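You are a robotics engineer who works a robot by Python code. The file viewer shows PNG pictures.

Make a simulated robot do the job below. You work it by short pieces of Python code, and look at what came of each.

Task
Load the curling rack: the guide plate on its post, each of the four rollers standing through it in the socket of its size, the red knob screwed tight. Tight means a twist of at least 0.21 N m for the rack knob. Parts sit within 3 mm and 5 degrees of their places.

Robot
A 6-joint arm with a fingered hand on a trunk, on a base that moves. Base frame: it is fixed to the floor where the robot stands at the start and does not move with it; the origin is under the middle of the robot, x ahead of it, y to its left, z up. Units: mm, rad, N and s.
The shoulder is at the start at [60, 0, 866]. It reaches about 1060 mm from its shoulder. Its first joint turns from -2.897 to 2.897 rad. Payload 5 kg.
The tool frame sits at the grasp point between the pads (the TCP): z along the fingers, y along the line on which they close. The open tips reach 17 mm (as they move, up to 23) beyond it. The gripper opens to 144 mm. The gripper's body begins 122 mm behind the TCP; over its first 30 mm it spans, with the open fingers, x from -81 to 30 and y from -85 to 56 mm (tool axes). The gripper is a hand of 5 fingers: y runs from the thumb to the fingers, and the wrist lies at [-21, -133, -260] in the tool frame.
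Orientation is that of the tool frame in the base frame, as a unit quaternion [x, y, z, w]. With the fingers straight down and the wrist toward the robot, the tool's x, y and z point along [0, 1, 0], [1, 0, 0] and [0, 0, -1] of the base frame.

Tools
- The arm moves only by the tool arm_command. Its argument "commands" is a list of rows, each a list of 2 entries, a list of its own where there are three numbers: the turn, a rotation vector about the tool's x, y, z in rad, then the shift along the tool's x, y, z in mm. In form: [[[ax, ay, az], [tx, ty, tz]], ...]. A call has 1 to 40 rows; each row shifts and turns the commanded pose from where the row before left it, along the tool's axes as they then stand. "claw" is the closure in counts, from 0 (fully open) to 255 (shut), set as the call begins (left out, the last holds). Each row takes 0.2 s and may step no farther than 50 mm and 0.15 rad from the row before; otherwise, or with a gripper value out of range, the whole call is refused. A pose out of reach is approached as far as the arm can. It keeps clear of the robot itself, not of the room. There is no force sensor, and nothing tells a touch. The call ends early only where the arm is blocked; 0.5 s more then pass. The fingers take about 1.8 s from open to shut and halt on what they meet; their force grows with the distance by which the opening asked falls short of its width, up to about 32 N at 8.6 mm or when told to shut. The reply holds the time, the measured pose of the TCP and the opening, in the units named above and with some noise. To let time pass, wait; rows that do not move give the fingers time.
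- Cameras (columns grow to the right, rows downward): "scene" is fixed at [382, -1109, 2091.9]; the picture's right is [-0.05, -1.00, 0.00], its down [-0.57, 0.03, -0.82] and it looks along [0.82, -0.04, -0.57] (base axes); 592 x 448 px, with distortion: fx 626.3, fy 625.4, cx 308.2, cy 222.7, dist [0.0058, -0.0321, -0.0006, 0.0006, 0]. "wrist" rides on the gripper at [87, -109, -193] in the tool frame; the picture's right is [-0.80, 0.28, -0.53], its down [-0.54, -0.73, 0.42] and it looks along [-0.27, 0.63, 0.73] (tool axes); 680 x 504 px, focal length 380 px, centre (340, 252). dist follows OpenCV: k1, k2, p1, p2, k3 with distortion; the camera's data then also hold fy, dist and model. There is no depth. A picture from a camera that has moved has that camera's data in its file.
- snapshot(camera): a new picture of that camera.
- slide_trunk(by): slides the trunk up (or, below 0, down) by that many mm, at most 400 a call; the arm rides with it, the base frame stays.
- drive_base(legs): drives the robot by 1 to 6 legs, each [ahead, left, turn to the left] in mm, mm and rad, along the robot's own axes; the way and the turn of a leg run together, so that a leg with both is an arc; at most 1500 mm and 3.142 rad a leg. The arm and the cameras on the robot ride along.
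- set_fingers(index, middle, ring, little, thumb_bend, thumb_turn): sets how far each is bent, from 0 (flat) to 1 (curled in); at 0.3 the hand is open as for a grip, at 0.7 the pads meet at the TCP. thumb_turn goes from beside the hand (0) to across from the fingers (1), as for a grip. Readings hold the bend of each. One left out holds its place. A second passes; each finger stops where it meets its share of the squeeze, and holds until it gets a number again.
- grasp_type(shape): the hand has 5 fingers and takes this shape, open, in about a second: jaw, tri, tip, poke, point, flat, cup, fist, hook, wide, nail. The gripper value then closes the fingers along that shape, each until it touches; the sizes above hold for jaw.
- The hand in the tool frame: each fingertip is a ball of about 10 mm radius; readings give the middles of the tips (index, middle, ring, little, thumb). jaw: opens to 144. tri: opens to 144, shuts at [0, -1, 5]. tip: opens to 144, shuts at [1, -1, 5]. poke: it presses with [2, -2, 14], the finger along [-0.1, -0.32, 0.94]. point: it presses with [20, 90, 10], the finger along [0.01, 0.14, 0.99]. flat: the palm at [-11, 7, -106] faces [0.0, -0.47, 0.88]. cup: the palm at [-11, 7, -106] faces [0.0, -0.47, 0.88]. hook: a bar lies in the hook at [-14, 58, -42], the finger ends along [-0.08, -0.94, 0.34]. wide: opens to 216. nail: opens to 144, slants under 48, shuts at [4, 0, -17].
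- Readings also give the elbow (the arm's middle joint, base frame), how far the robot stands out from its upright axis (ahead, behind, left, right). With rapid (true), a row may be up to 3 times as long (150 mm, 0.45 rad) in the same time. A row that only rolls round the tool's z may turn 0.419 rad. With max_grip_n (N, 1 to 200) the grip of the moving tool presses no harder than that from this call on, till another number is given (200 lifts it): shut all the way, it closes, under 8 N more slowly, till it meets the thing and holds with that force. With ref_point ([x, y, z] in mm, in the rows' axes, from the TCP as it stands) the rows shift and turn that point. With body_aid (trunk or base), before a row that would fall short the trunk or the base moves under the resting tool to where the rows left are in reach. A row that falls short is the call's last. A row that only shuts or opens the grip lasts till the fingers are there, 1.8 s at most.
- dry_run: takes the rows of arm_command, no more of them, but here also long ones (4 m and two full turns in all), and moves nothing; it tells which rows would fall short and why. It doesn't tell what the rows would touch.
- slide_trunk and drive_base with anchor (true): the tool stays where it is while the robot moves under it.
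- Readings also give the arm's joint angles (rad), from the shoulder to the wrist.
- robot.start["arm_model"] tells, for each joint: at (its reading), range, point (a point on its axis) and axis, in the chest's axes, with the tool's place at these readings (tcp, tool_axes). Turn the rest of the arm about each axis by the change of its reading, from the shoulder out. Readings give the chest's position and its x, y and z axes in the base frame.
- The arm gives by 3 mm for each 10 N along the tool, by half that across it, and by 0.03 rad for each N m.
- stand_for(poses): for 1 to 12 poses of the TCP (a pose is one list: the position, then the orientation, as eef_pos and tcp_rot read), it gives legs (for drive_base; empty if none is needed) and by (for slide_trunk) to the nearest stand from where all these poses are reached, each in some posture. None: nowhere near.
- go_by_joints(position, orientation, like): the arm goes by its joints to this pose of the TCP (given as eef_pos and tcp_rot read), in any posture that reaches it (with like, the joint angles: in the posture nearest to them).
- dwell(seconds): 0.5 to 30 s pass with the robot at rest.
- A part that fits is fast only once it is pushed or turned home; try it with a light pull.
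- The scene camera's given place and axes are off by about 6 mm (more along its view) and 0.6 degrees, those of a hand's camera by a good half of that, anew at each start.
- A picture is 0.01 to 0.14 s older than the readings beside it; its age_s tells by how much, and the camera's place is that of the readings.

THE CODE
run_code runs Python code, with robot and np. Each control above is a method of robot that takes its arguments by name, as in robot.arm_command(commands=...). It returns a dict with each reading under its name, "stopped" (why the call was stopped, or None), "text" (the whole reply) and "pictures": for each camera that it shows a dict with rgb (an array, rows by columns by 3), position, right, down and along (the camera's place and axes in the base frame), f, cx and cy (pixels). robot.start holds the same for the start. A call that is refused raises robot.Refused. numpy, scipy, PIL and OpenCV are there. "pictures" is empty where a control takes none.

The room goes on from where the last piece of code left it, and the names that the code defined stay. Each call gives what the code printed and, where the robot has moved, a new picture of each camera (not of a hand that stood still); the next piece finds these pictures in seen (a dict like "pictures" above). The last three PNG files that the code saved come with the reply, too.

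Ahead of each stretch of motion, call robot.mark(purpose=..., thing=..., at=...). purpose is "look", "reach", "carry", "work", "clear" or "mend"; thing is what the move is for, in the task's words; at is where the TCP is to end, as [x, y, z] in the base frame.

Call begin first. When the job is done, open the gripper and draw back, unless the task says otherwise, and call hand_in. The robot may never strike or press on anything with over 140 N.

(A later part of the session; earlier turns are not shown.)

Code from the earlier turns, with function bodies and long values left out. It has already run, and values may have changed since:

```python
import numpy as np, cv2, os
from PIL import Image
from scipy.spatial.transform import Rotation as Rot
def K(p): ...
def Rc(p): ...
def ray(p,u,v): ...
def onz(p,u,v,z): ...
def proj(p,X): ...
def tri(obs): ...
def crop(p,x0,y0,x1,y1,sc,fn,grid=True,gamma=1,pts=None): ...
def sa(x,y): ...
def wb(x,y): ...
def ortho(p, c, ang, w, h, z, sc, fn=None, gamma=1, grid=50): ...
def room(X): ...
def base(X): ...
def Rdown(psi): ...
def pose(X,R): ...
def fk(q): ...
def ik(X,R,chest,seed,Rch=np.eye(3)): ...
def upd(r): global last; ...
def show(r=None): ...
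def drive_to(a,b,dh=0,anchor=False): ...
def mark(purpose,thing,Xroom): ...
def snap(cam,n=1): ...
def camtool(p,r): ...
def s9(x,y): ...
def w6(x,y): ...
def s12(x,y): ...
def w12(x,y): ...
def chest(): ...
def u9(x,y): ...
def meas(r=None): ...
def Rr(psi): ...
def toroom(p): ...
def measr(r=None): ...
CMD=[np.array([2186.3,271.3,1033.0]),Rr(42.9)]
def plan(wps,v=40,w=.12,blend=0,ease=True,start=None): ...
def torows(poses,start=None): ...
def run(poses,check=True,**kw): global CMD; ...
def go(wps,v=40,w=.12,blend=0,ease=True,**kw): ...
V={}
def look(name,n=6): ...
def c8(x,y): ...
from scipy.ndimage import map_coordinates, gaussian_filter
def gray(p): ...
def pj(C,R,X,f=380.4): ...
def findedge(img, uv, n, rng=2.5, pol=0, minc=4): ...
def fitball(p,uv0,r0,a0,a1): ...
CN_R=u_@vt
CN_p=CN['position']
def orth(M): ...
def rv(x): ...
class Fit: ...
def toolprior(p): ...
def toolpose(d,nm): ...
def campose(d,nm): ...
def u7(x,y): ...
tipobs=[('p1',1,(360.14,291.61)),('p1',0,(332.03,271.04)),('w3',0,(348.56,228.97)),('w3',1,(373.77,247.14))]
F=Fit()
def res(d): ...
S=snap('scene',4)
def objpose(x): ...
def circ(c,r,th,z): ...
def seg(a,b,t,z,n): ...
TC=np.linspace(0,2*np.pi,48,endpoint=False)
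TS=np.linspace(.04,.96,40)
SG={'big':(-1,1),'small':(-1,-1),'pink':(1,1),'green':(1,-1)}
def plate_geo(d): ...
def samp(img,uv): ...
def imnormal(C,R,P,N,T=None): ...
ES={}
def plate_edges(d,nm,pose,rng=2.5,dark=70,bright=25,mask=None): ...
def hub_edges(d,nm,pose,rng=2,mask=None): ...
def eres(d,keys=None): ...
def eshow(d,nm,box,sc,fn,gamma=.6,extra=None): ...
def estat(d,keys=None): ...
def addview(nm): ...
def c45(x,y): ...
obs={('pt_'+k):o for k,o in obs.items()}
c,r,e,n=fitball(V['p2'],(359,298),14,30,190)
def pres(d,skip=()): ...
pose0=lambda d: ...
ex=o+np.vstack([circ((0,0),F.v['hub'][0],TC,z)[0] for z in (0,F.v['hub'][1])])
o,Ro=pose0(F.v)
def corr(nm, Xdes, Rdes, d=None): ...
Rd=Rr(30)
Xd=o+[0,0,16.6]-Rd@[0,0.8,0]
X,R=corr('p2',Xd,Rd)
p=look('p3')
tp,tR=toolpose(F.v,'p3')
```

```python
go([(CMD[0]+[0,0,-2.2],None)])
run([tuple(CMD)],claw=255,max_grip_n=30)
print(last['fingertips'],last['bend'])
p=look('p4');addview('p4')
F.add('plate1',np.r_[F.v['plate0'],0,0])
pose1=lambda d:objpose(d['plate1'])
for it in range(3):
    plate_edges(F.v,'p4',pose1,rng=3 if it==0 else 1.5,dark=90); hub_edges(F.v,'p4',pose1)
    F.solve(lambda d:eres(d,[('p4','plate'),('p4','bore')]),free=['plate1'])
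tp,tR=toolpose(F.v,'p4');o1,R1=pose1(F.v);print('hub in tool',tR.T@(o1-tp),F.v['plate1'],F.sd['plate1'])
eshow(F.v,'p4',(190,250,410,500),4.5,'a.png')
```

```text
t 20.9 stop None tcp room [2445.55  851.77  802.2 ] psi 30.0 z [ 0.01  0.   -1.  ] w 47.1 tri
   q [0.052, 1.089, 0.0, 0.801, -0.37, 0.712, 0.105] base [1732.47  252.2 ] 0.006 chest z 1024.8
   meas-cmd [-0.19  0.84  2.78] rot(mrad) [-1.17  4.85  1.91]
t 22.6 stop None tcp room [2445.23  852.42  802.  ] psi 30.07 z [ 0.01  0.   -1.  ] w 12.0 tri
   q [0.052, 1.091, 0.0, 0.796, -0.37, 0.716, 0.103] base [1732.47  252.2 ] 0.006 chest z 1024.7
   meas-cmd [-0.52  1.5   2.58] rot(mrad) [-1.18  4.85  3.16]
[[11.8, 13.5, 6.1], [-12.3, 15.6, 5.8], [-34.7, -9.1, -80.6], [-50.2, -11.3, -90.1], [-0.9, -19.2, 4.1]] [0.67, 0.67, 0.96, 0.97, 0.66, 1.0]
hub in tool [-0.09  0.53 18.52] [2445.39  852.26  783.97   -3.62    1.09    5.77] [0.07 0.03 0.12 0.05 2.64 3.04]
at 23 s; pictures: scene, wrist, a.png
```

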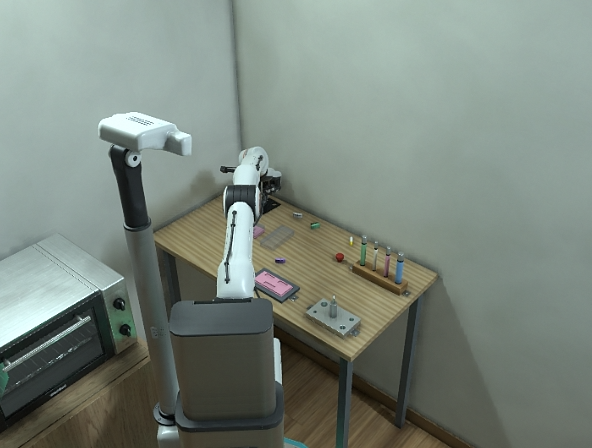

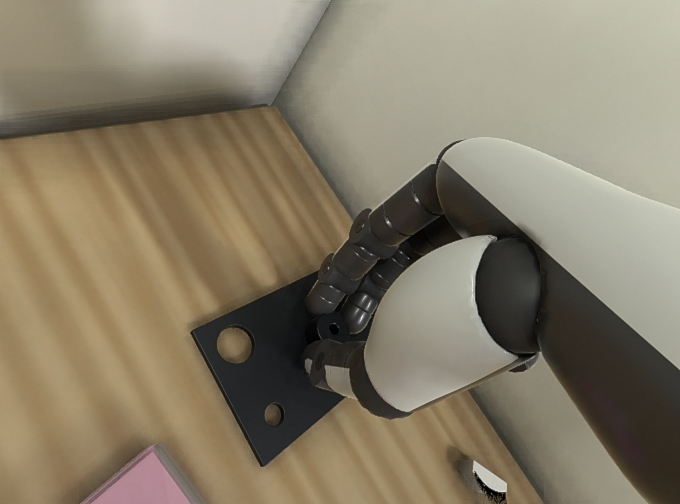

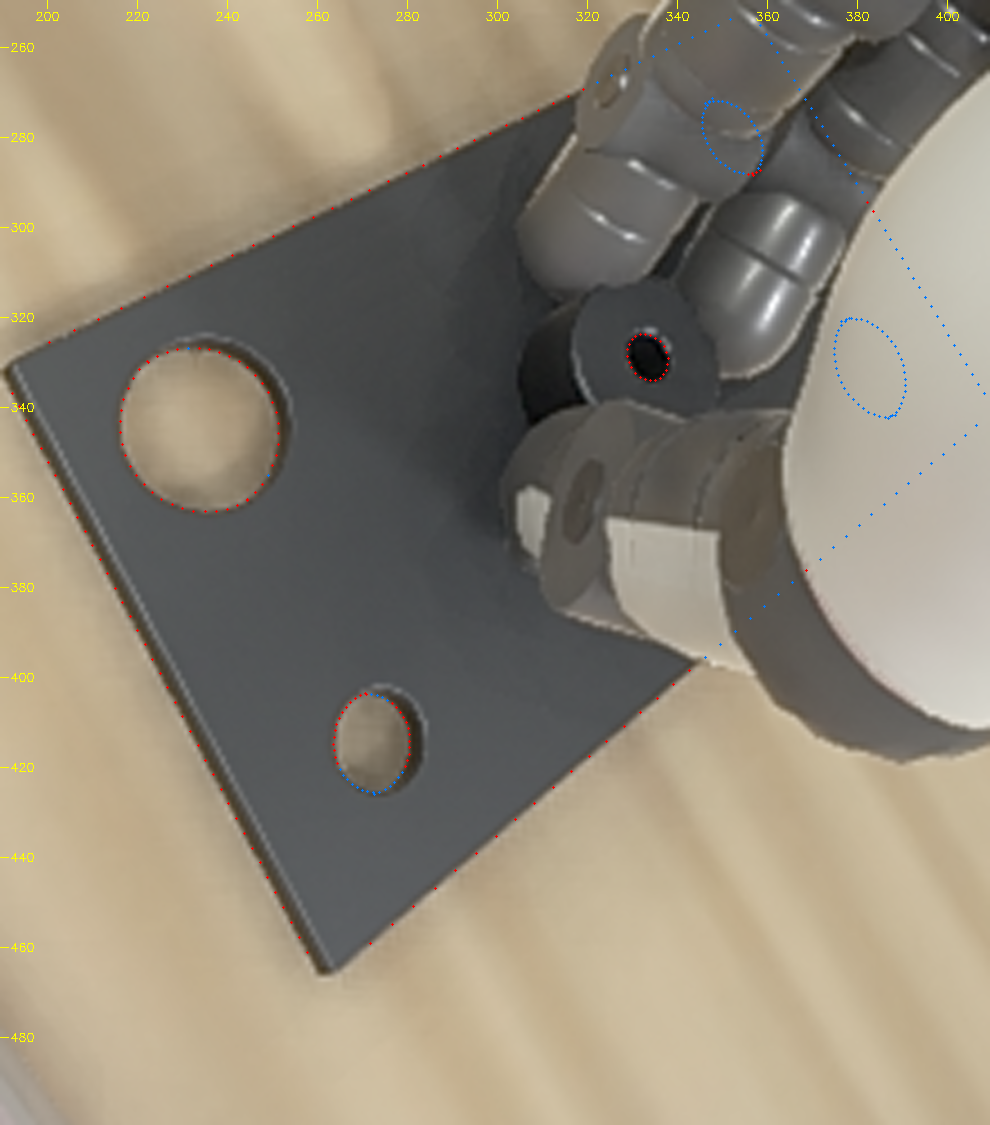

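```python
mark('carry','guide plate',[2141,264,866])
go([(CMD[0]+[0,0,14],None,10),(CMD[0]+[-10,-8,70],None,25)],blend=.5)
print(last['fingertips'])
p=look('p5');addview('p5')
def held(nm,key):
    def f(d):
        tp,tR=toolpose(d,nm); x=d[key]; return tp+tR@x[:3], tR@rv(x[3:]/1000)@HR0
    return f
HR0=tR.T@R1
F.add('h5',np.r_[tR.T@(o1-tp),0,0,0])
for it in range(3):
    plate_edges(F.v,'p5',held('p5','h5'),rng=3 if it==0 else 1.5,dark=90); hub_edges(F.v,'p5',held('p5','h5'))
    F.solve(lambda d:eres(d,[('p5','plate'),('p5','bore')]),free=['h5'])
print(F.v['h5'],F.sd['h5'])
eshow(F.v,'p5',(170,230,410,500),4,'a.png')
ch,Rch=chest()
for st in [(1732,252),(1680,252),(1630,240)]:
  for zt in [900,960,1025]:
    c=ch+base([st[0]-1732,st[1]-252,0]);c[2]=zt
    out=[]
    q=np.array([0.5,-.3,0,2.2,-1,1.2,1])
    for ps in [-100,-80,-56,-30,0,30,60,90,120,150]:
        q,e=ik(base([2141,264,866]),Rdown(ps),c,q,Rch); out.append('%d:%.2f/%.2f/%.0f'%(ps,q[3],q[5],e))
    print(st,zt,*out)
```

```text
t 24.3 stop None tcp room [2435.08  845.43  868.6 ] psi 30.07 z [ 0.01 -0.   -1.  ] w 10.0 tri
   q [0.051, 0.97, 0.0, 0.848, -0.379, 0.792, 0.065] base [1732.47  252.2 ] 0.006 chest z 1024.7
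   meas-cmd [-0.66  2.51 -0.82] rot(mrad) [-3.77  1.2   3.14]
[[13.2, 12.3, 6.6], [-12.3, 15.1, 5.8], [-35.9, -6.2, -92.9], [-53.6, -7.5, -99.4], [-0.9, -17.0, 4.6]]
[  0.51  -0.85  15.75  82.19 -40.88 -29.57] [0.13 0.16 0.25 4.23 4.16 2.23]
(1732, 252) 900 -100:2.12/1.79/0 -80:2.24/1.57/0 -56:2.38/1.26/0 -30:2.47/0.88/0 0:2.47/0.74/0 30:2.37/1.06/0 60:2.19/1.43/0 90:2.01/1.77/0 120:1.88/1.97/27 150:1.92/1.88/111
(1732, 252) 960 -100:2.21/1.62/0 -80:2.34/1.41/0 -56:2.48/1.10/0 -30:2.57/0.71/3 0:2.57/0.55/4 30:2.47/0.90/0 60:2.28/1.28/0 90:2.09/1.60/0 120:1.95/1.81/21 150:1.97/1.75/99
(1732, 252) 1025 -100:2.27/1.43/0 -80:2.41/1.23/0 -56:2.56/0.93/0 -30:2.57/0.58/26 0:2.57/0.38/27 30:2.55/0.74/0 60:2.35/1.12/0 90:2.15/1.43/0 120:2.00/1.64/17 150:2.01/1.60/88
(1680, 252) 900 -100:1.97/1.78/0 -80:2.11/1.53/0 -56:2.25/1.20/0 -30:2.35/0.82/0 0:2.36/0.66/0 30:2.25/0.98/0 60:2.06/1.39/0 90:1.86/1.76/0 120:1.71/2.00/23 150:1.78/1.89/114
(1680, 252) 960 -100:2.06/1.61/0 -80:2.20/1.38/0 -56:2.34/1.05/0 -30:2.45/0.65/0 0:2.46/0.46/0 30:2.34/0.84/0 60:2.15/1.24/0 90:1.94/1.60/0 120:1.78/1.86/17 150:1.82/1.77/102
(1680, 252) 1025 -100:2.12/1.45/0 -80:2.26/1.22/0 -56:2.42/0.90/0 -30:2.53/0.48/0 0:2.54/0.24/0 30:2.41/0.69/0 60:2.21/1.10/0 90:2.00/1.45/0 120:1.83/1.70/13 150:1.85/1.64/91
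(1630, 240) 900 -100:1.81/1.80/0 -80:1.96/1.54/0 -56:2.12/1.19/0 -30:2.23/0.80/0 0:2.24/0.61/0 30:2.13/0.92/0 60:1.94/1.34/0 90:1.71/1.75/0 120:1.54/2.06/16 150:1.62/1.93/114
(1630, 240) 960 -100:1.89/1.65/0 -80:2.04/1.39/0 -56:2.20/1.05/0 -30:2.32/0.65/0 0:2.33/0.42/0 30:2.22/0.78/0 60:2.02/1.21/0 90:1.79/1.60/0 120:1.61/1.92/10 150:1.66/1.81/102
(1630, 240) 1025 -100:1.95/1.49/0 -80:2.10/1.24/0 -56:2.27/0.91/0 -30:2.39/0.50/0 0:2.40/0.21/0 30:2.29/0.65/0 60:2.08/1.08/0 90:1.85/1.46/0 120:1.66/1.76/6 150:1.69/1.69/91
at 24 s; pictures: scene, wrist, a.png
```

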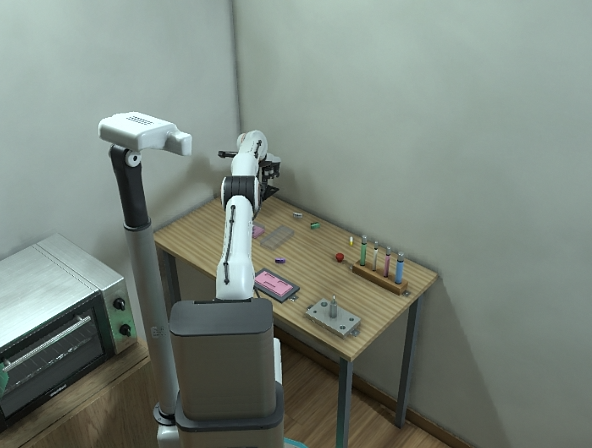

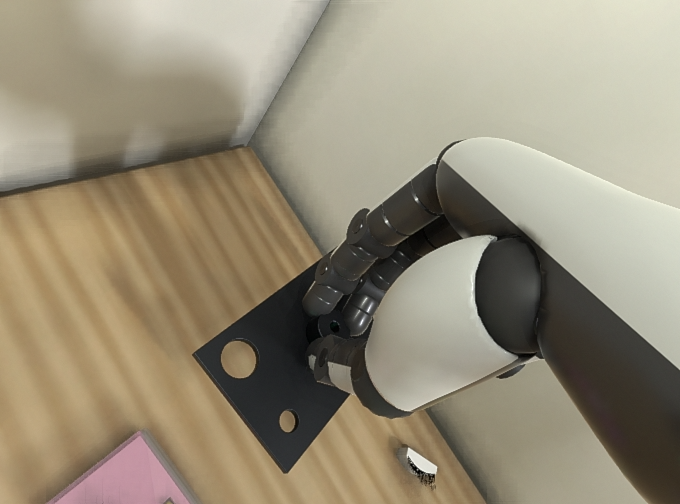

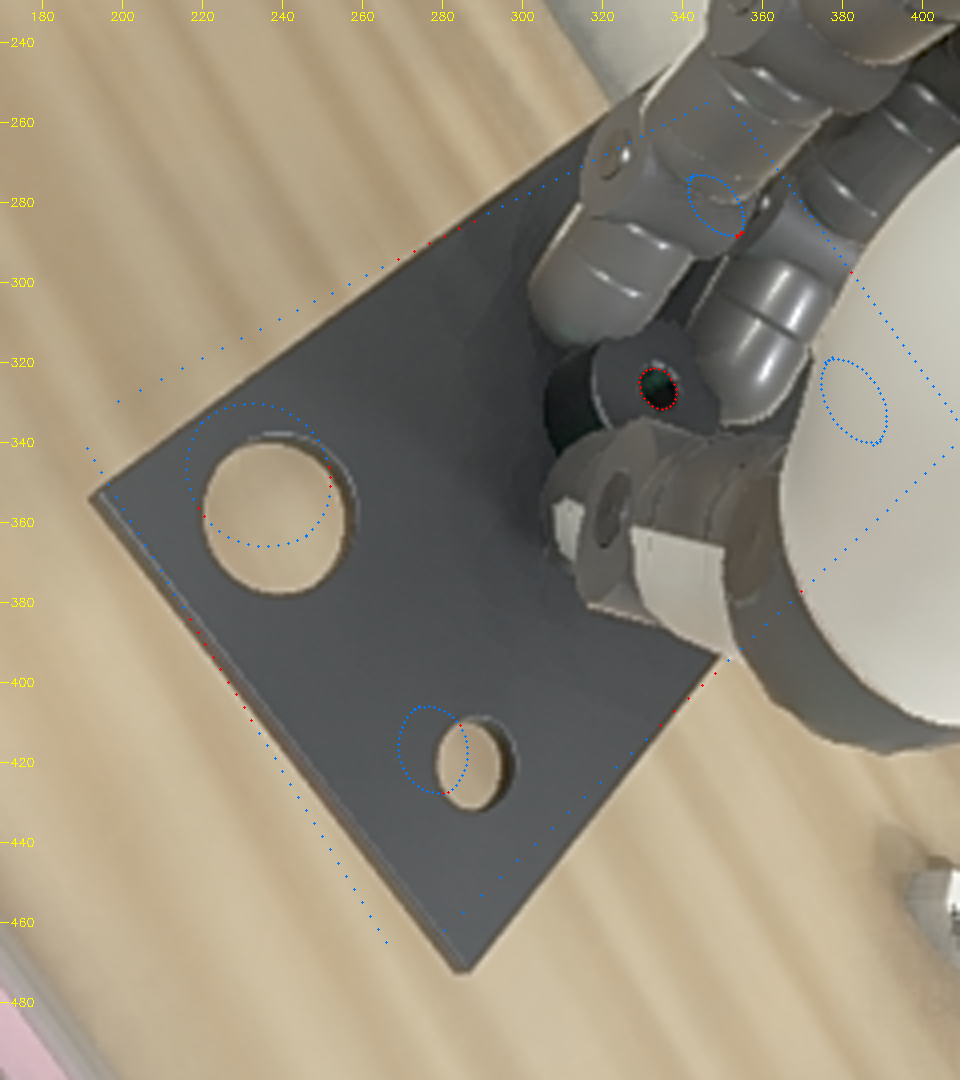

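```python
def cx(x0,y0,sc): return lambda x,y:(x0+(x+.5)/sc-.5,y0+(y+.5)/sc-.5)
c4=cx(170,230,4)
def plate_init(nm,key,pts):
    def f(d):
        o,Ro=held(nm,key)(d); cp=campose(d,nm)
        return np.concatenate([pj(*cp,o+Ro@np.array(X,float))[0]-uv for X,uv in pts])
    F.solve(f,free=[key],loss='linear')
plate_init('p5','h5',[((-70,40,0),c4(99,492)),((-70,-40,0),c4(466,963)),((-52,22,0),c4(279,514)),((-52,-22,0),c4(475,763)),((0,0,16.9),c4(659,387))])
print(F.v['h5'])
def fit_held_plate(nm,key,rng0=3):
    for it in range(4):
        plate_edges(F.v,nm,held(nm,key),rng=rng0 if it==0 else 1.5,dark=90,mask=MASK); hub_edges(F.v,nm,held(nm,key))
        F.solve(lambda d:eres(d,[(nm,'plate'),(nm,'bore')]),free=[key])
    estat(F.v,[(nm,'plate'),(nm,'bore')]); print(F.v[key],F.sd[key])
    o,Ro=held(nm,key)(F.v); print('plate at',o,'normal',Ro[:,2]*1000,'yaw',np.degrees(np.arctan2(Ro[1,0],Ro[0,0])))
MASK=lambda e:(e[:,0]<318)|((e[:,1]>395)&(e[:,0]<348))
fit_held_plate('p5','h5')
o,Ro=held('p5','h5')(F.v);ex=o+np.vstack([circ((0,0),12,TC,z)[0] for z in (0,16.9)])@Ro.T
eshow(F.v,'p5',(170,230,410,500),4,'a.png',extra=ex)
crop(V['p5'],290,270,390,400,9,'b.png',gamma=.5)
print((np.array(last['fingertips'])@toolpose(F.v,'p5')[1].T+toolpose(F.v,'p5')[0]-o)@Ro)
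```

```text
[  -2.46    3.33   20.08   -4.7  -102.5  -141.86]
('p5', 'plate') 183 mean 0.01 rms 0.14
('p5', 'bore') 24 mean -0.11 rms 0.19
[   0.04    1.72   18.14    9.23   -3.69 -164.63] [0.05 0.06 0.13 3.11 3.2  0.86]
plate at [2436.9   845.62  850.96] normal [  8.27  11.29 999.9 ] yaw 5.834077416020536
[[  4.05  16.24  11.75]
 [ 17.05  -5.87  12.59]
 [  5.6  -36.99 110.84]
 [ 11.57 -53.72 117.3 ]
 [-16.92  -8.66  13.18]]
at 24 s; pictures: a.png, b.png
```

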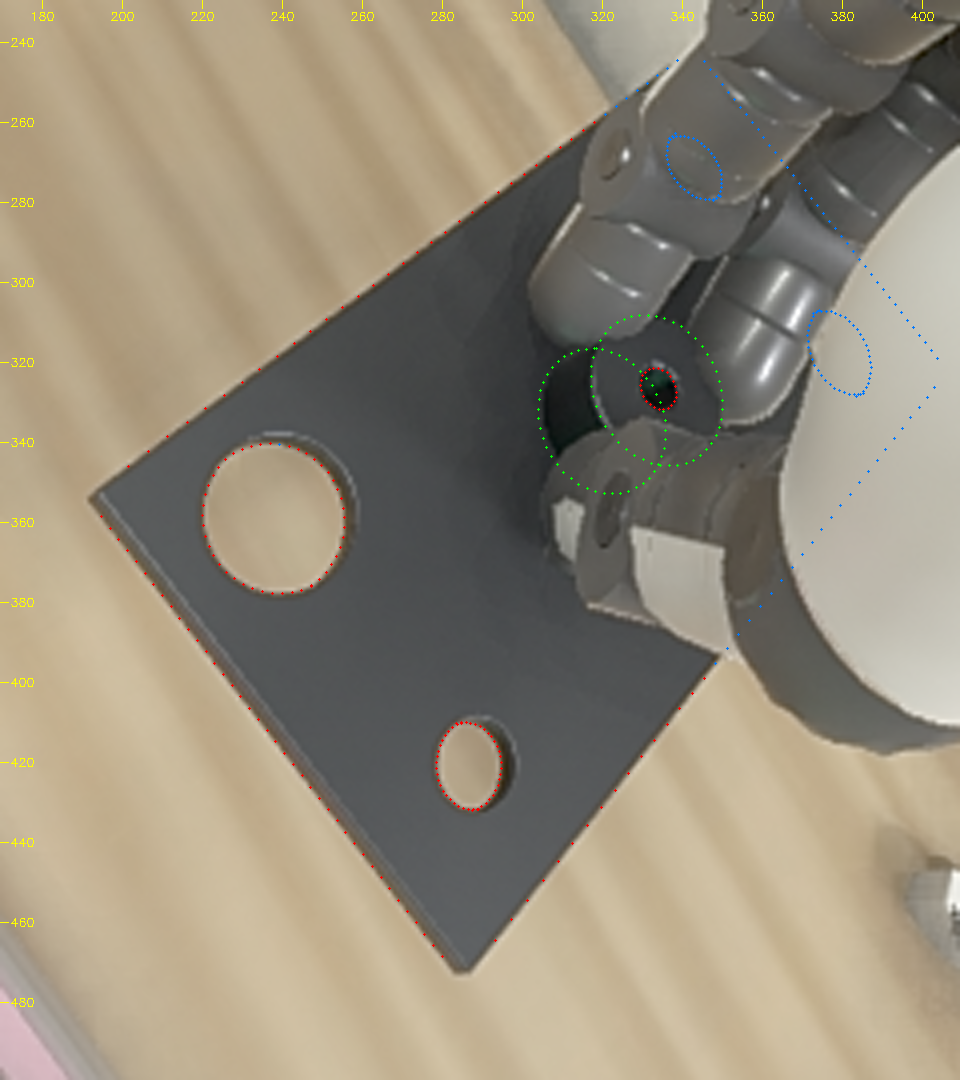

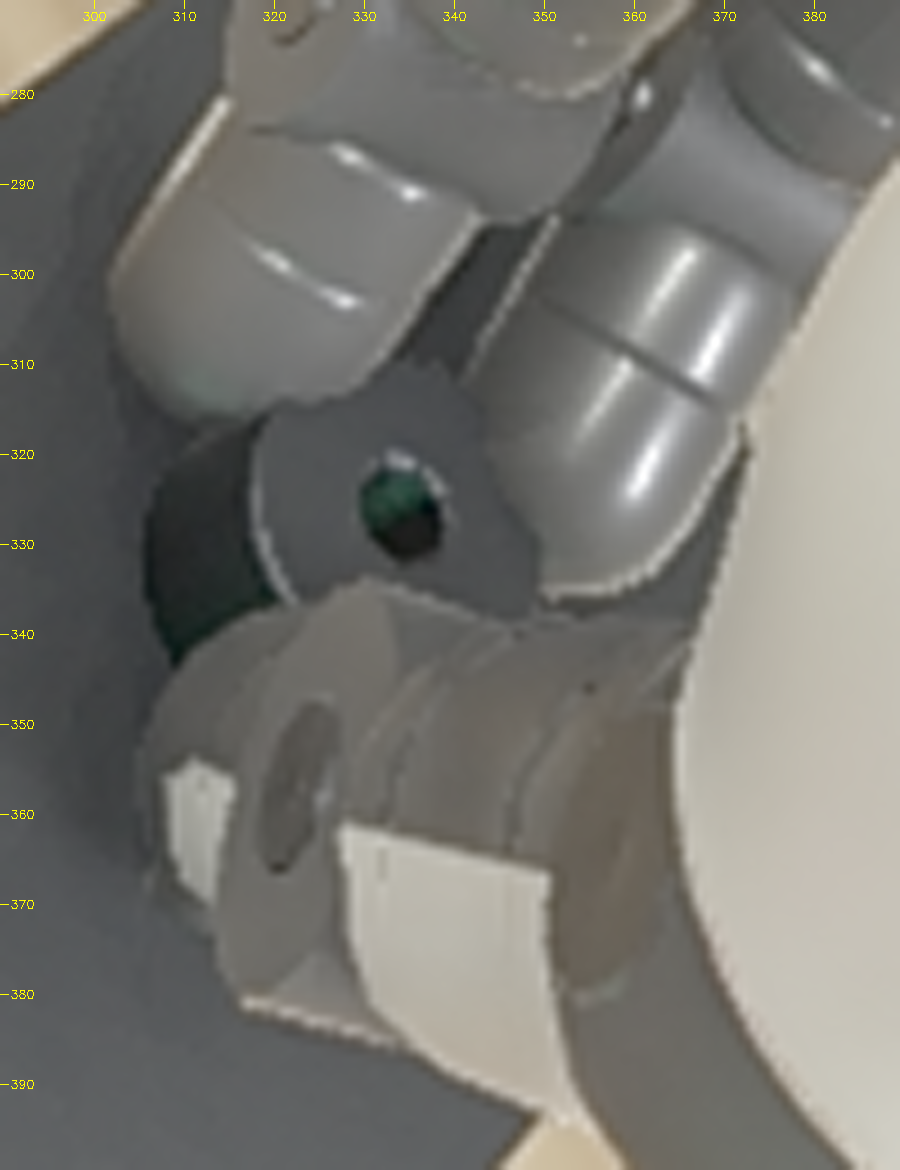

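```python
def rack_geo(d):
    L,Wd=d['rk_dim'][:2]; hx,hy=d['hxy']; out=[]
    for a,b,n in [((-L,Wd),(L,Wd),(0,1)),((-L,-Wd),(L,-Wd),(0,-1)),((L,-Wd),(L,Wd),(1,0)),((-L,-Wd),(-L,Wd),(-1,0))]: out.append(seg(a,b,TS,0,n))
    for i,(k,(sx,sy)) in enumerate(SG.items()):
        P,n=circ((sx*hx,sy*hy),d['rk_r'][i],TC,0); out.append((P,-n))
    return np.vstack([o[0] for o in out]),np.vstack([o[1] for o in out])
poseR=lambda d:objpose(d['rack'])
def rack_edges(d,nm,rng=2.5,mask=None,bright=150,con=25):
    C,R=campose(d,nm); o,Ro=poseR(d); P,N=rack_geo(d)
    def g(d):
        o,Ro=poseR(d); return o+rack_geo(d)[0]@Ro.T
    uv,n=imnormal(C,R,g(d),N@Ro.T); img=V[nm]['rgbf'][...,2]
    e,ok,b=findedge(img,uv,n,rng,-1,8)
    ins=samp(img,e-2*n); out=samp(img,e+1.5*n); ok&=(ins>bright)&(out<ins-con)
    if mask is not None: ok&=mask(e)
    ES[(nm,'rack')]=dict(nm=nm,g=g,e=e,n=n,ok=ok,sig=.35,bias='b_rk')
C,R=campose(F.v,'w2')
def onzc(C,R,uv,z):
    r=R@np.array([(uv[0]-340)/380.4,(uv[1]-252)/380.4,1]); return C+r*(z-C[2])/r[2]
pts=np.array([onzc(C,R,w6(*a),801) for a in [(535,223),(261,316),(727,826),(450,975)]]);print(pts,pts.mean(0))
F.add('rack',[*pts.mean(0),-89.5]);F.add('rk_dim',[72.5,43]);F.add('rk_r',[10.5,5.5,7,8.5]);F.add('b_rk',0,.3)
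for it in range(3):
    for nm in ['w2','w3']: rack_edges(F.v,nm,rng=3 if it==0 else 1.5)
    F.solve(lambda d:eres(d,[('w2','rack'),('w3','rack')]),free=['rack','rk_dim','rk_r','b_rk','v_w3'])
estat(F.v,[('w2','rack'),('w3','rack')])
for k in ['rack','rk_dim','rk_r','b_rk','v_w3']: print(k,F.v[k],F.sd[k])
o,Ro=poseR(F.v)
ex=o+np.vstack([circ((0,0),r,TC,z)[0] for r,z in ((11,0),(11,45),(3,45),(2,77))])
eshow(F.v,'w2',(95,320,255,504),6,'a.png',gamma=1.5,extra=ex)
crop(V['w2'],160,388,212,432,22,'b.png',gamma=.9)
crop(V['w3'],160,388,212,432,22,'c.png',gamma=.9)
```

```text
[[2161.65  315.97  801.  ]
 [2117.74  315.98  801.  ]
 [2161.86  212.04  801.  ]
 [2117.94  211.99  801.  ]] [2139.8   263.99  801.  ]
('w2', 'rack') 336 mean -0.02 rms 0.12
('w3', 'rack') 335 mean 0.01 rms 0.12
rack [2139.85  264.11  801.04  -89.97] [0.05 0.03 0.21 0.03]
rk_dim [71.86 42.7 ] [0.15 0.13]
rk_r [10.72  5.65  7.15  8.7 ] [0.15 0.14 0.14 0.12]
b_rk [0.16] [0.15]
v_w3 [-0.28 -1.32  1.07 -0.51 -0.14 -0.51] [0.25 0.25 0.22 1.07 1.08 0.62]
at 24 s; pictures: a.png, b.png, c.png
```

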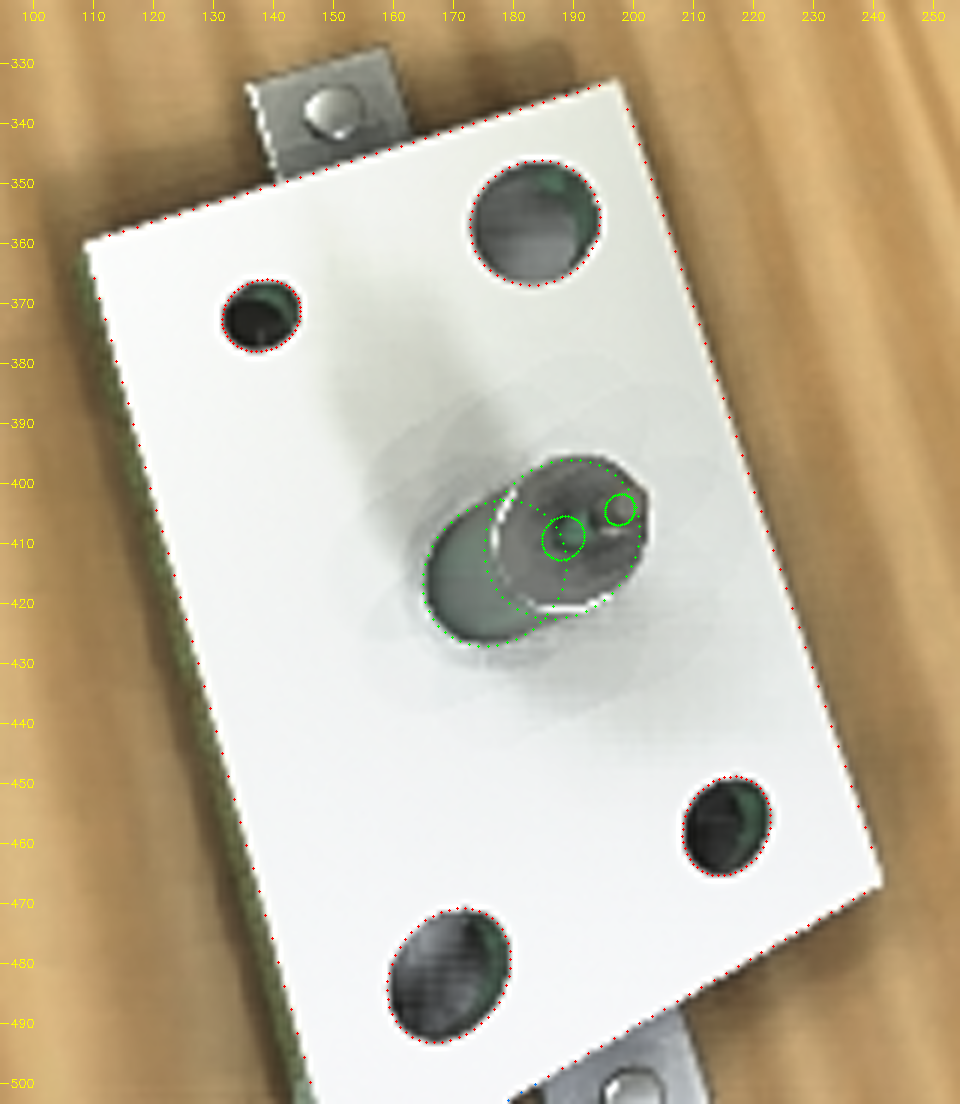

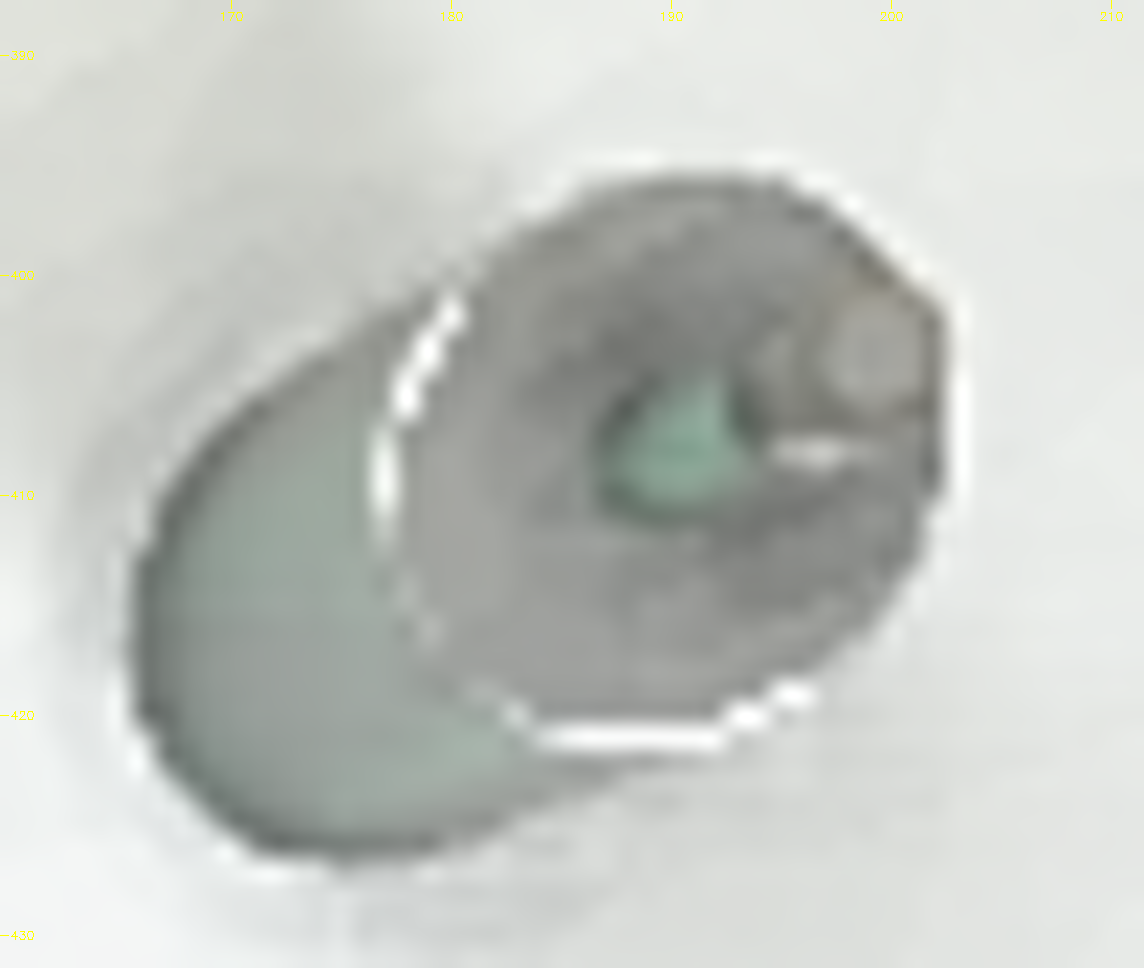

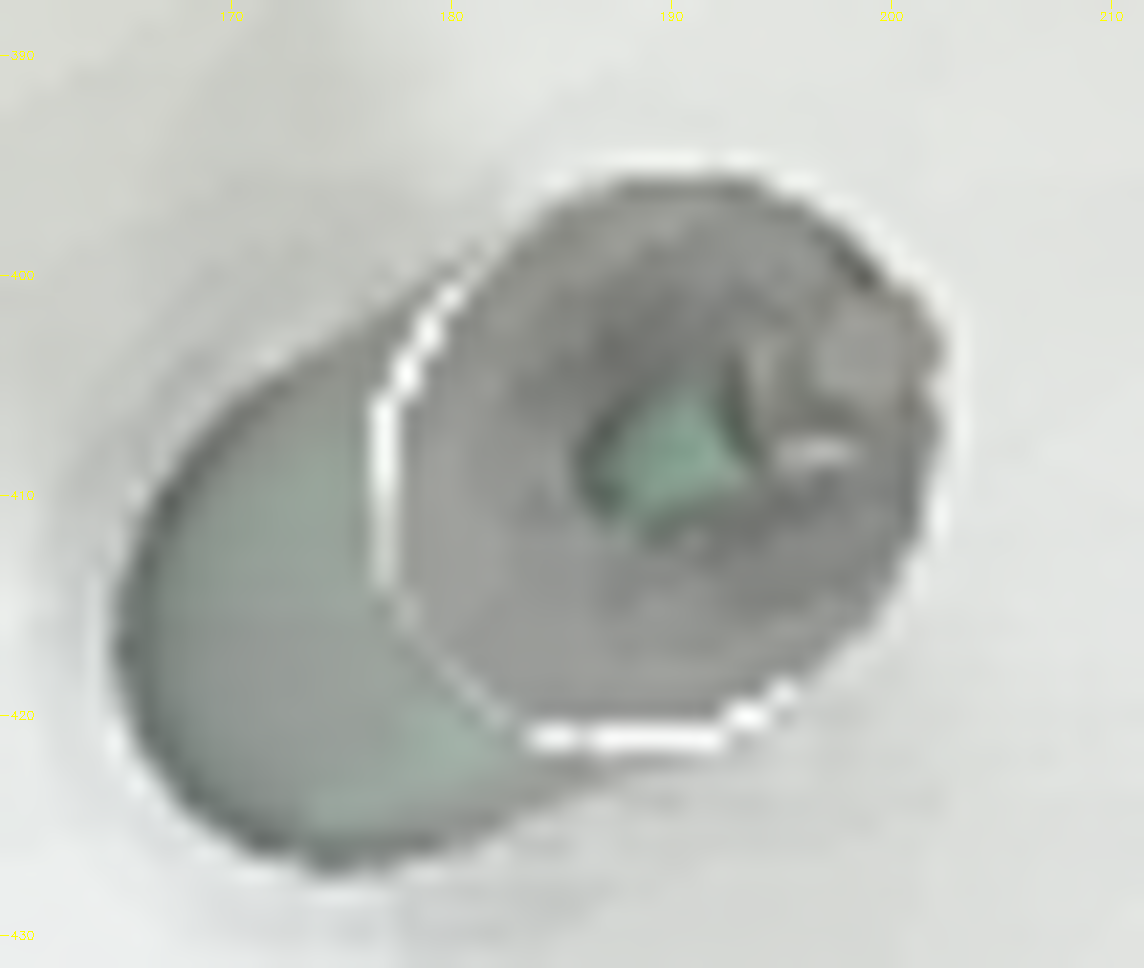

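```python
o,Ro=poseR(F.v);cp=campose(F.v,'w2')
for z in (45,47,49,51,78,80,82,84): print(z,pj(*cp,o+[0,0,z])[0])
go([([2400,780,895],22),([2235,440,935],-40)],v=42,w=.13,blend=1.5)
print(last['fingertips'])
p=look('p6');addview('p6')
F.add('h6',F.v['h5']);fit_held_plate('p6','h6',4)
Image.fromarray(p['rgb']).resize((1360,1008),Image.LANCZOS).save('a.png')
```

```text
45 [188.43 409.23]
47 [188.98 408.95]
49 [189.54 408.67]
51 [190.1  408.39]
78 [198.16 404.32]
80 [198.8 404. ]
82 [199.44 403.68]
84 [200.09 403.35]
t 27.5 stop None tcp room [2234.2   439.73  935.9 ] psi -39.93 z [-0. -0. -1.] w 10.0 tri
   q [0.188, -0.01, 0.0, 2.135, -1.079, 1.117, 1.396] base [1732.47  252.2 ] 0.006 chest z 1025.4
   meas-cmd [-0.8  -0.27  0.9 ] rot(mrad) [-0.06  2.83  1.17]
[[13.2, 12.3, 6.6], [-12.3, 14.5, 4.5], [-35.9, -6.2, -92.9], [-53.6, -7.5, -99.4], [-0.8, -17.0, 3.9]]
('p6', 'plate') 164 mean 0.03 rms 0.17
('p6', 'bore') 24 mean -0.30 rms 0.47
[   0.52    1.48   17.8     9.42   -1.25 -137.68] [0.07 0.07 0.15 3.57 4.04 1.3 ]
plate at [2234.75  440.28  917.95] normal [ 17.47 -15.08 999.73] yaw -65.64854003821613
at 28 s; pictures: scene, wrist, a.png
```

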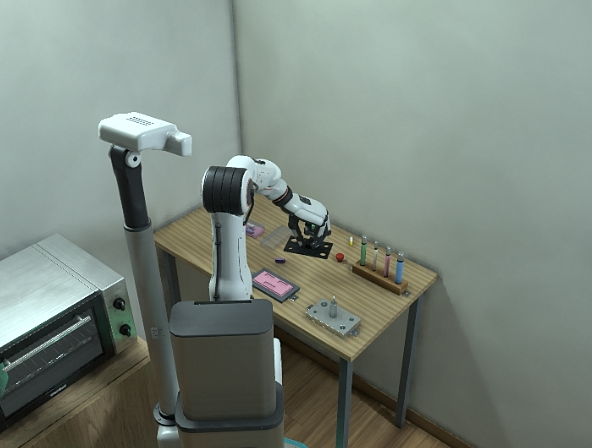

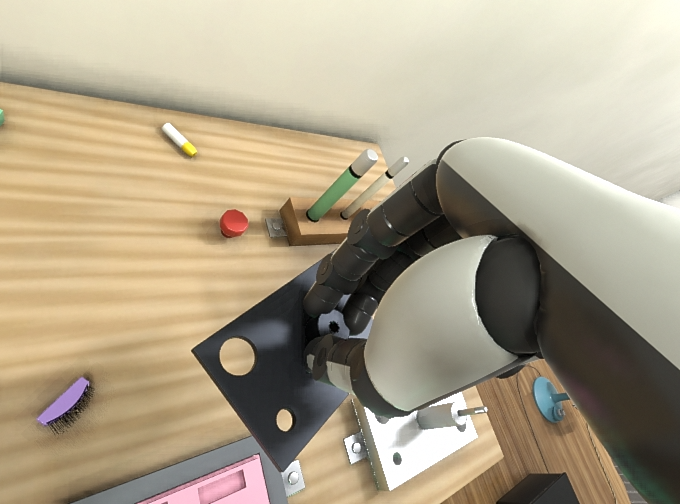

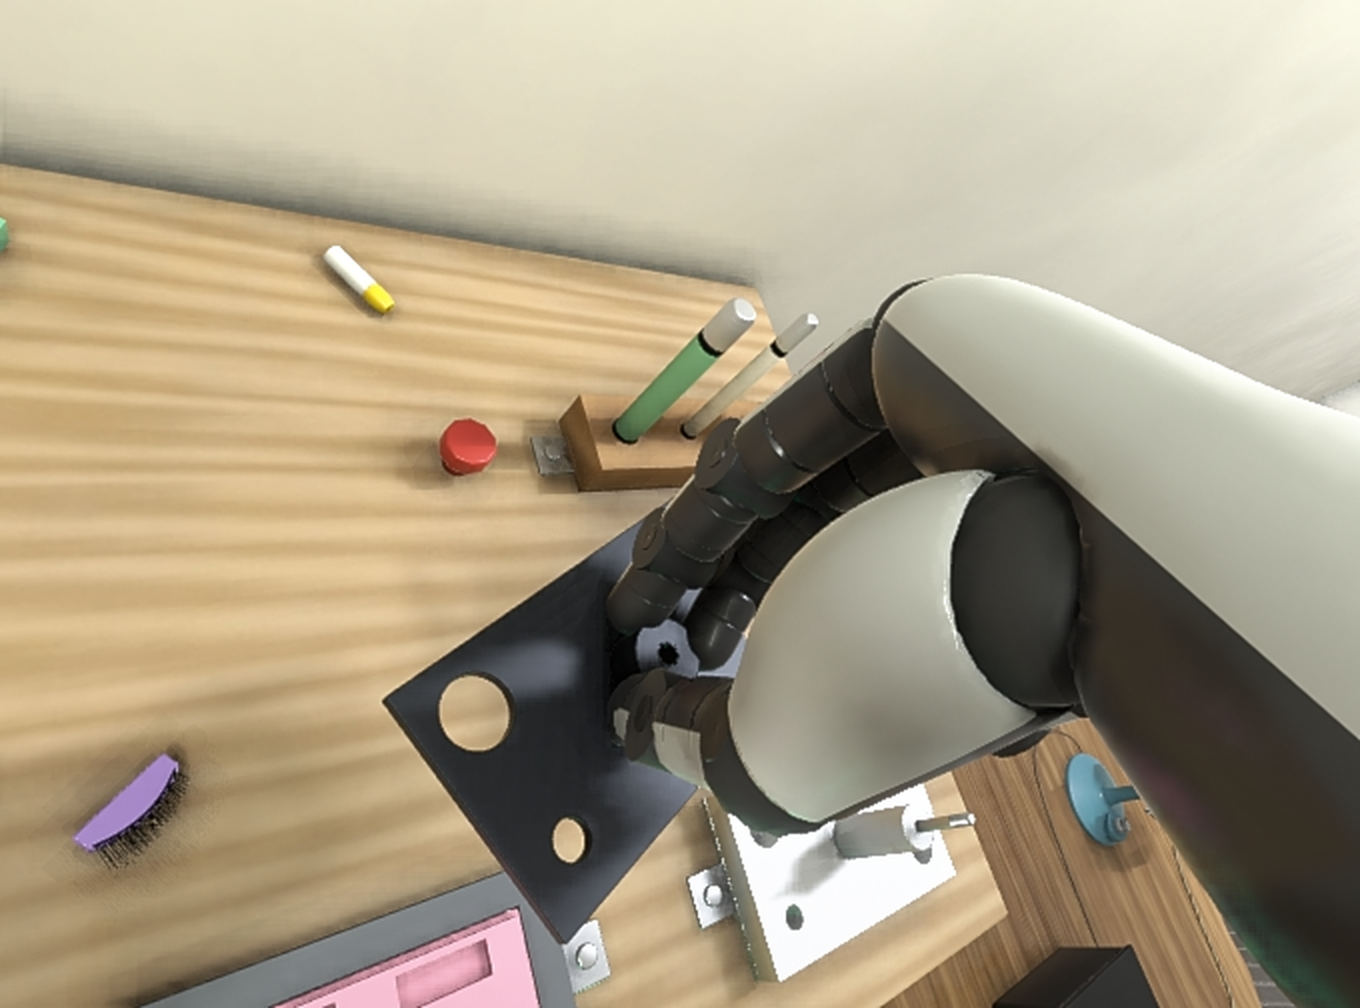

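```python
RM6=lambda e:(e[:,1]>418)|(e[:,0]>455)|((e[:,0]<366)&(e[:,1]>405))
for it in range(3):
    rack_edges(F.v,'p6',rng=4 if it==0 else 1.5,mask=RM6,bright=200,con=40)
    F.solve(lambda d:eres(d,[('p6','rack')]),free=['v_p6'])
print(F.v['v_p6'])
fixedkeys=lambda:[k for k in ES if not (k[1] in('plate','bore') and k[0] not in('p1','p2','p3','w2','w3'))]
def bigsolve(nfev=12):
    ks=fixedkeys(); views={k[0] for k in ks}|{'w0','w1'}
    free=[k for k in F.v if not(k.startswith('v_') and k[2:] not in views) and not (k[0]=='h' and k[1].isdigit()) and k!='plate1']
    F.solve(lambda d:np.r_[pres(d),eres(d,ks)],free=free,nfev=nfev)
import time;t=time.time();bigsolve();print(time.time()-t)
for k in ['he','rack','plate0','rk_dim','rk_r','pl_r','v_w2','v_w3','v_p6','v_p1','v_p2','v_p3']: print(k,F.v[k],F.sd[k])
o,Ro=poseR(F.v)
ex=o+np.vstack([circ((0,0),r,TC[::2],z)[0] for r,z in ((11,0),(11,50),(3,50),(3,82))])
eshow(F.v,'p6',(335,380,505,504),7,'a.png',gamma=1.3,extra=ex)
crop(V['p6'],440,392,500,432,20,'b.png')
crop(V['p6'],210,140,420,255,6,'c.png')
```

```text
[-0.55 -2.13 -0.33  1.17 -0.18  0.91]
21.48792815208435
he [-1.42 -0.23  1.51 -1.21  5.25  5.17] [0.45 0.62 0.85 0.77 0.73 0.94]
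rack [2141.18  264.91  799.6   -90.  ] [0.65 0.47 0.89 0.05]
plate0 [2446.8   852.82  782.83   -3.56] [0.71 0.48 0.95 0.06]
rk_dim [71.75 42.61] [0.12 0.1 ]
rk_r [10.85  5.75  7.26  8.8 ] [0.11 0.1  0.1  0.09]
pl_r [10.74  5.73  7.18  8.7 ] [0.03 0.03 0.06 0.06]
v_w2 [-0.25  0.25  0.23  0.9   0.14 -0.65] [0.42 0.43 0.41 0.75 0.82 0.6 ]
v_w3 [-0.39 -0.95  0.95 -0.85 -0.89 -0.72] [0.42 0.43 0.41 0.75 0.82 0.6 ]
v_p6 [ 0.13 -0.35 -0.71  0.99 -0.35  0.7 ] [0.53 0.62 0.53 0.99 1.12 0.83]
v_p1 [ 0.56 -0.17 -0.11  0.02 -0.07 -0.32] [0.37 0.38 0.4  1.03 0.94 0.79]
v_p2 [0.23 0.95 0.   0.19 0.23 0.84] [0.39 0.38 0.39 1.08 0.97 0.79]
v_p3 [-0.37  0.21 -0.49 -0.8  -0.62  0.49] [0.39 0.38 0.4  1.09 0.98 0.82]
at 28 s; pictures: a.png, b.png, c.png
```

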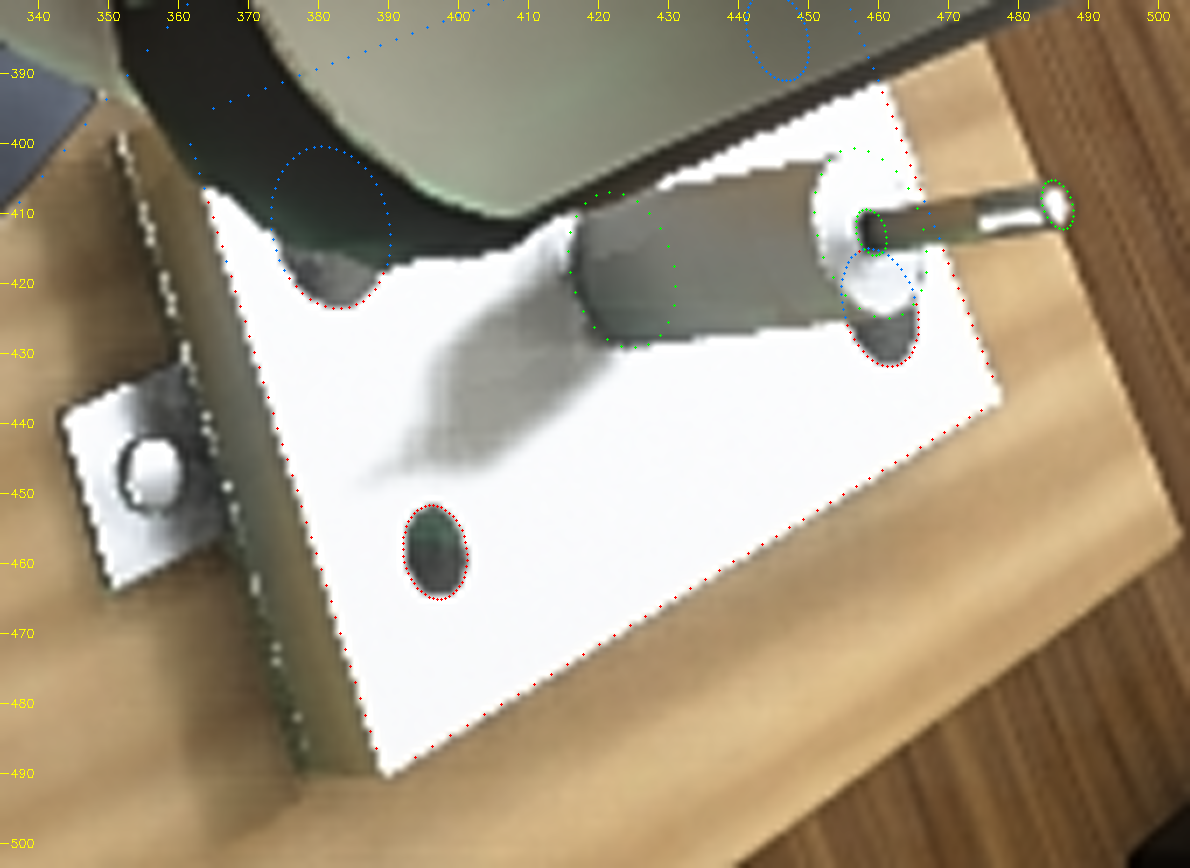

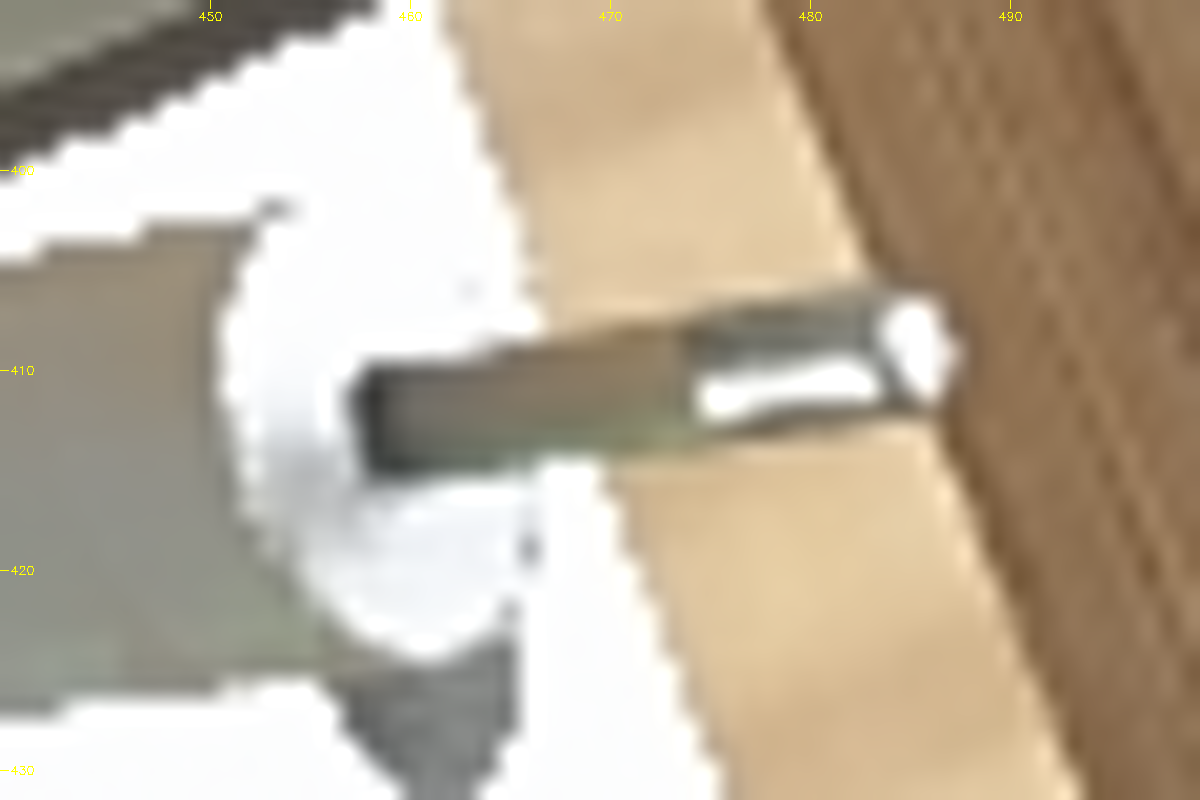

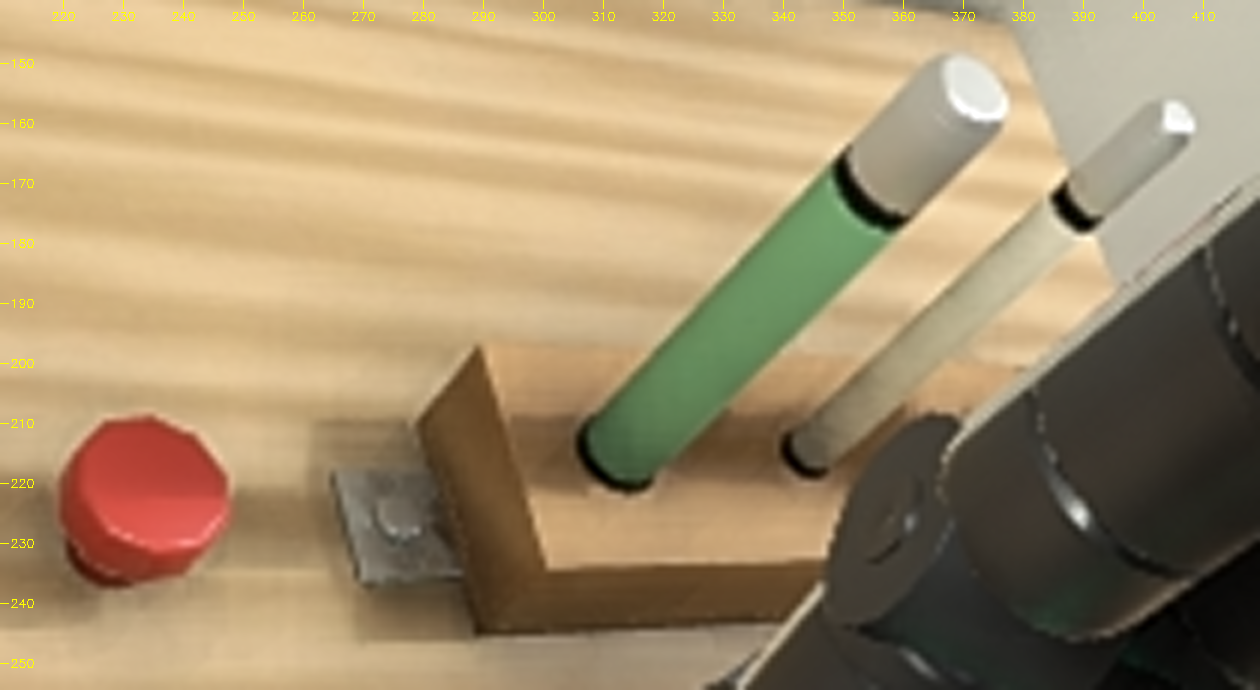

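```python
r=upd(robot.slide_trunk(by=-110,anchor=True));show()
fit_held_plate('p6','h6',1.5)
def tool_for(nm,key,Xobj,Robj):
    o,Ro=held(nm,key)(F.v); tp,tR=toolpose(F.v,nm)
    dR=Robj@Ro.T; return Xobj+dR@(tp-o), dR@tR
oR,RR=poseR(F.v)
Xd,Rd=tool_for('p6','h6',oR+[0,0,82+3+14],RR)
X,R=corr('p6',Xd,Rd);print(X,R[:,2])
go([(X+[3,6,10],R,35),(X,R,10)],blend=.7,w=.1)
print(last['fingertips'])
p=look('p7');addview('p7')
F.add('h7',F.v['h6']);fit_held_plate('p7','h7',4)
rack_edges(F.v,'p7',rng=4)
eshow(F.v,'p7',(150,230,450,504),4,'a.png',gamma=.8)
```

```text
t 29.6 stop None tcp room [2233.88  440.66  937.4 ] psi -39.93 z [-0. -0. -1.] w 9.8 tri
   q [0.188, -0.108, 0.0, 1.958, -1.061, 1.37, 1.103] base [1732.47  252.2 ] 0.006 chest z 916.9
('p6', 'plate') 164 mean 0.06 rms 0.18
('p6', 'bore') 24 mean -0.28 rms 0.45
[   0.04    2.67   19.     10.19   -1.49 -137.33] [0.07 0.07 0.15 3.57 4.03 1.3 ]
plate at [2235.5   438.82  916.04] normal [ 17.91 -16.32 999.71] yaw -65.62796922578521
[2141.36  267.2   917.5 ] [ 0.01 -0.02 -1.  ]
t 32.3 stop None tcp room [2139.34  269.12  920.6 ] psi -64.3 z [ 0.01 -0.02 -1.  ] w 9.8 tri
   q [0.438, -0.408, 0.0, 2.276, -1.134, 1.487, 1.223] base [1732.47  252.2 ] 0.006 chest z 917.0
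   meas-cmd [-2.02  1.92  3.1 ] rot(mrad) [ 1.73 -0.06  1.43]
[[13.7, 13.7, 5.5], [-12.3, 14.5, 4.5], [-35.9, -6.2, -92.9], [-53.6, -7.5, -99.4], [0.8, -16.9, 4.0]]
('p7', 'plate') 139 mean 0.09 rms 0.23
('p7', 'bore') 24 mean -0.17 rms 0.73
[   0.21    2.6    19.19    0.35    7.51 -110.2 ] [0.13 0.08 0.19 3.86 5.   1.6 ]
plate at [2140.64  266.01  901.03] normal [-16.63   4.19 999.85] yaw -91.64266683688236
at 32 s; pictures: scene, wrist, a.png
```

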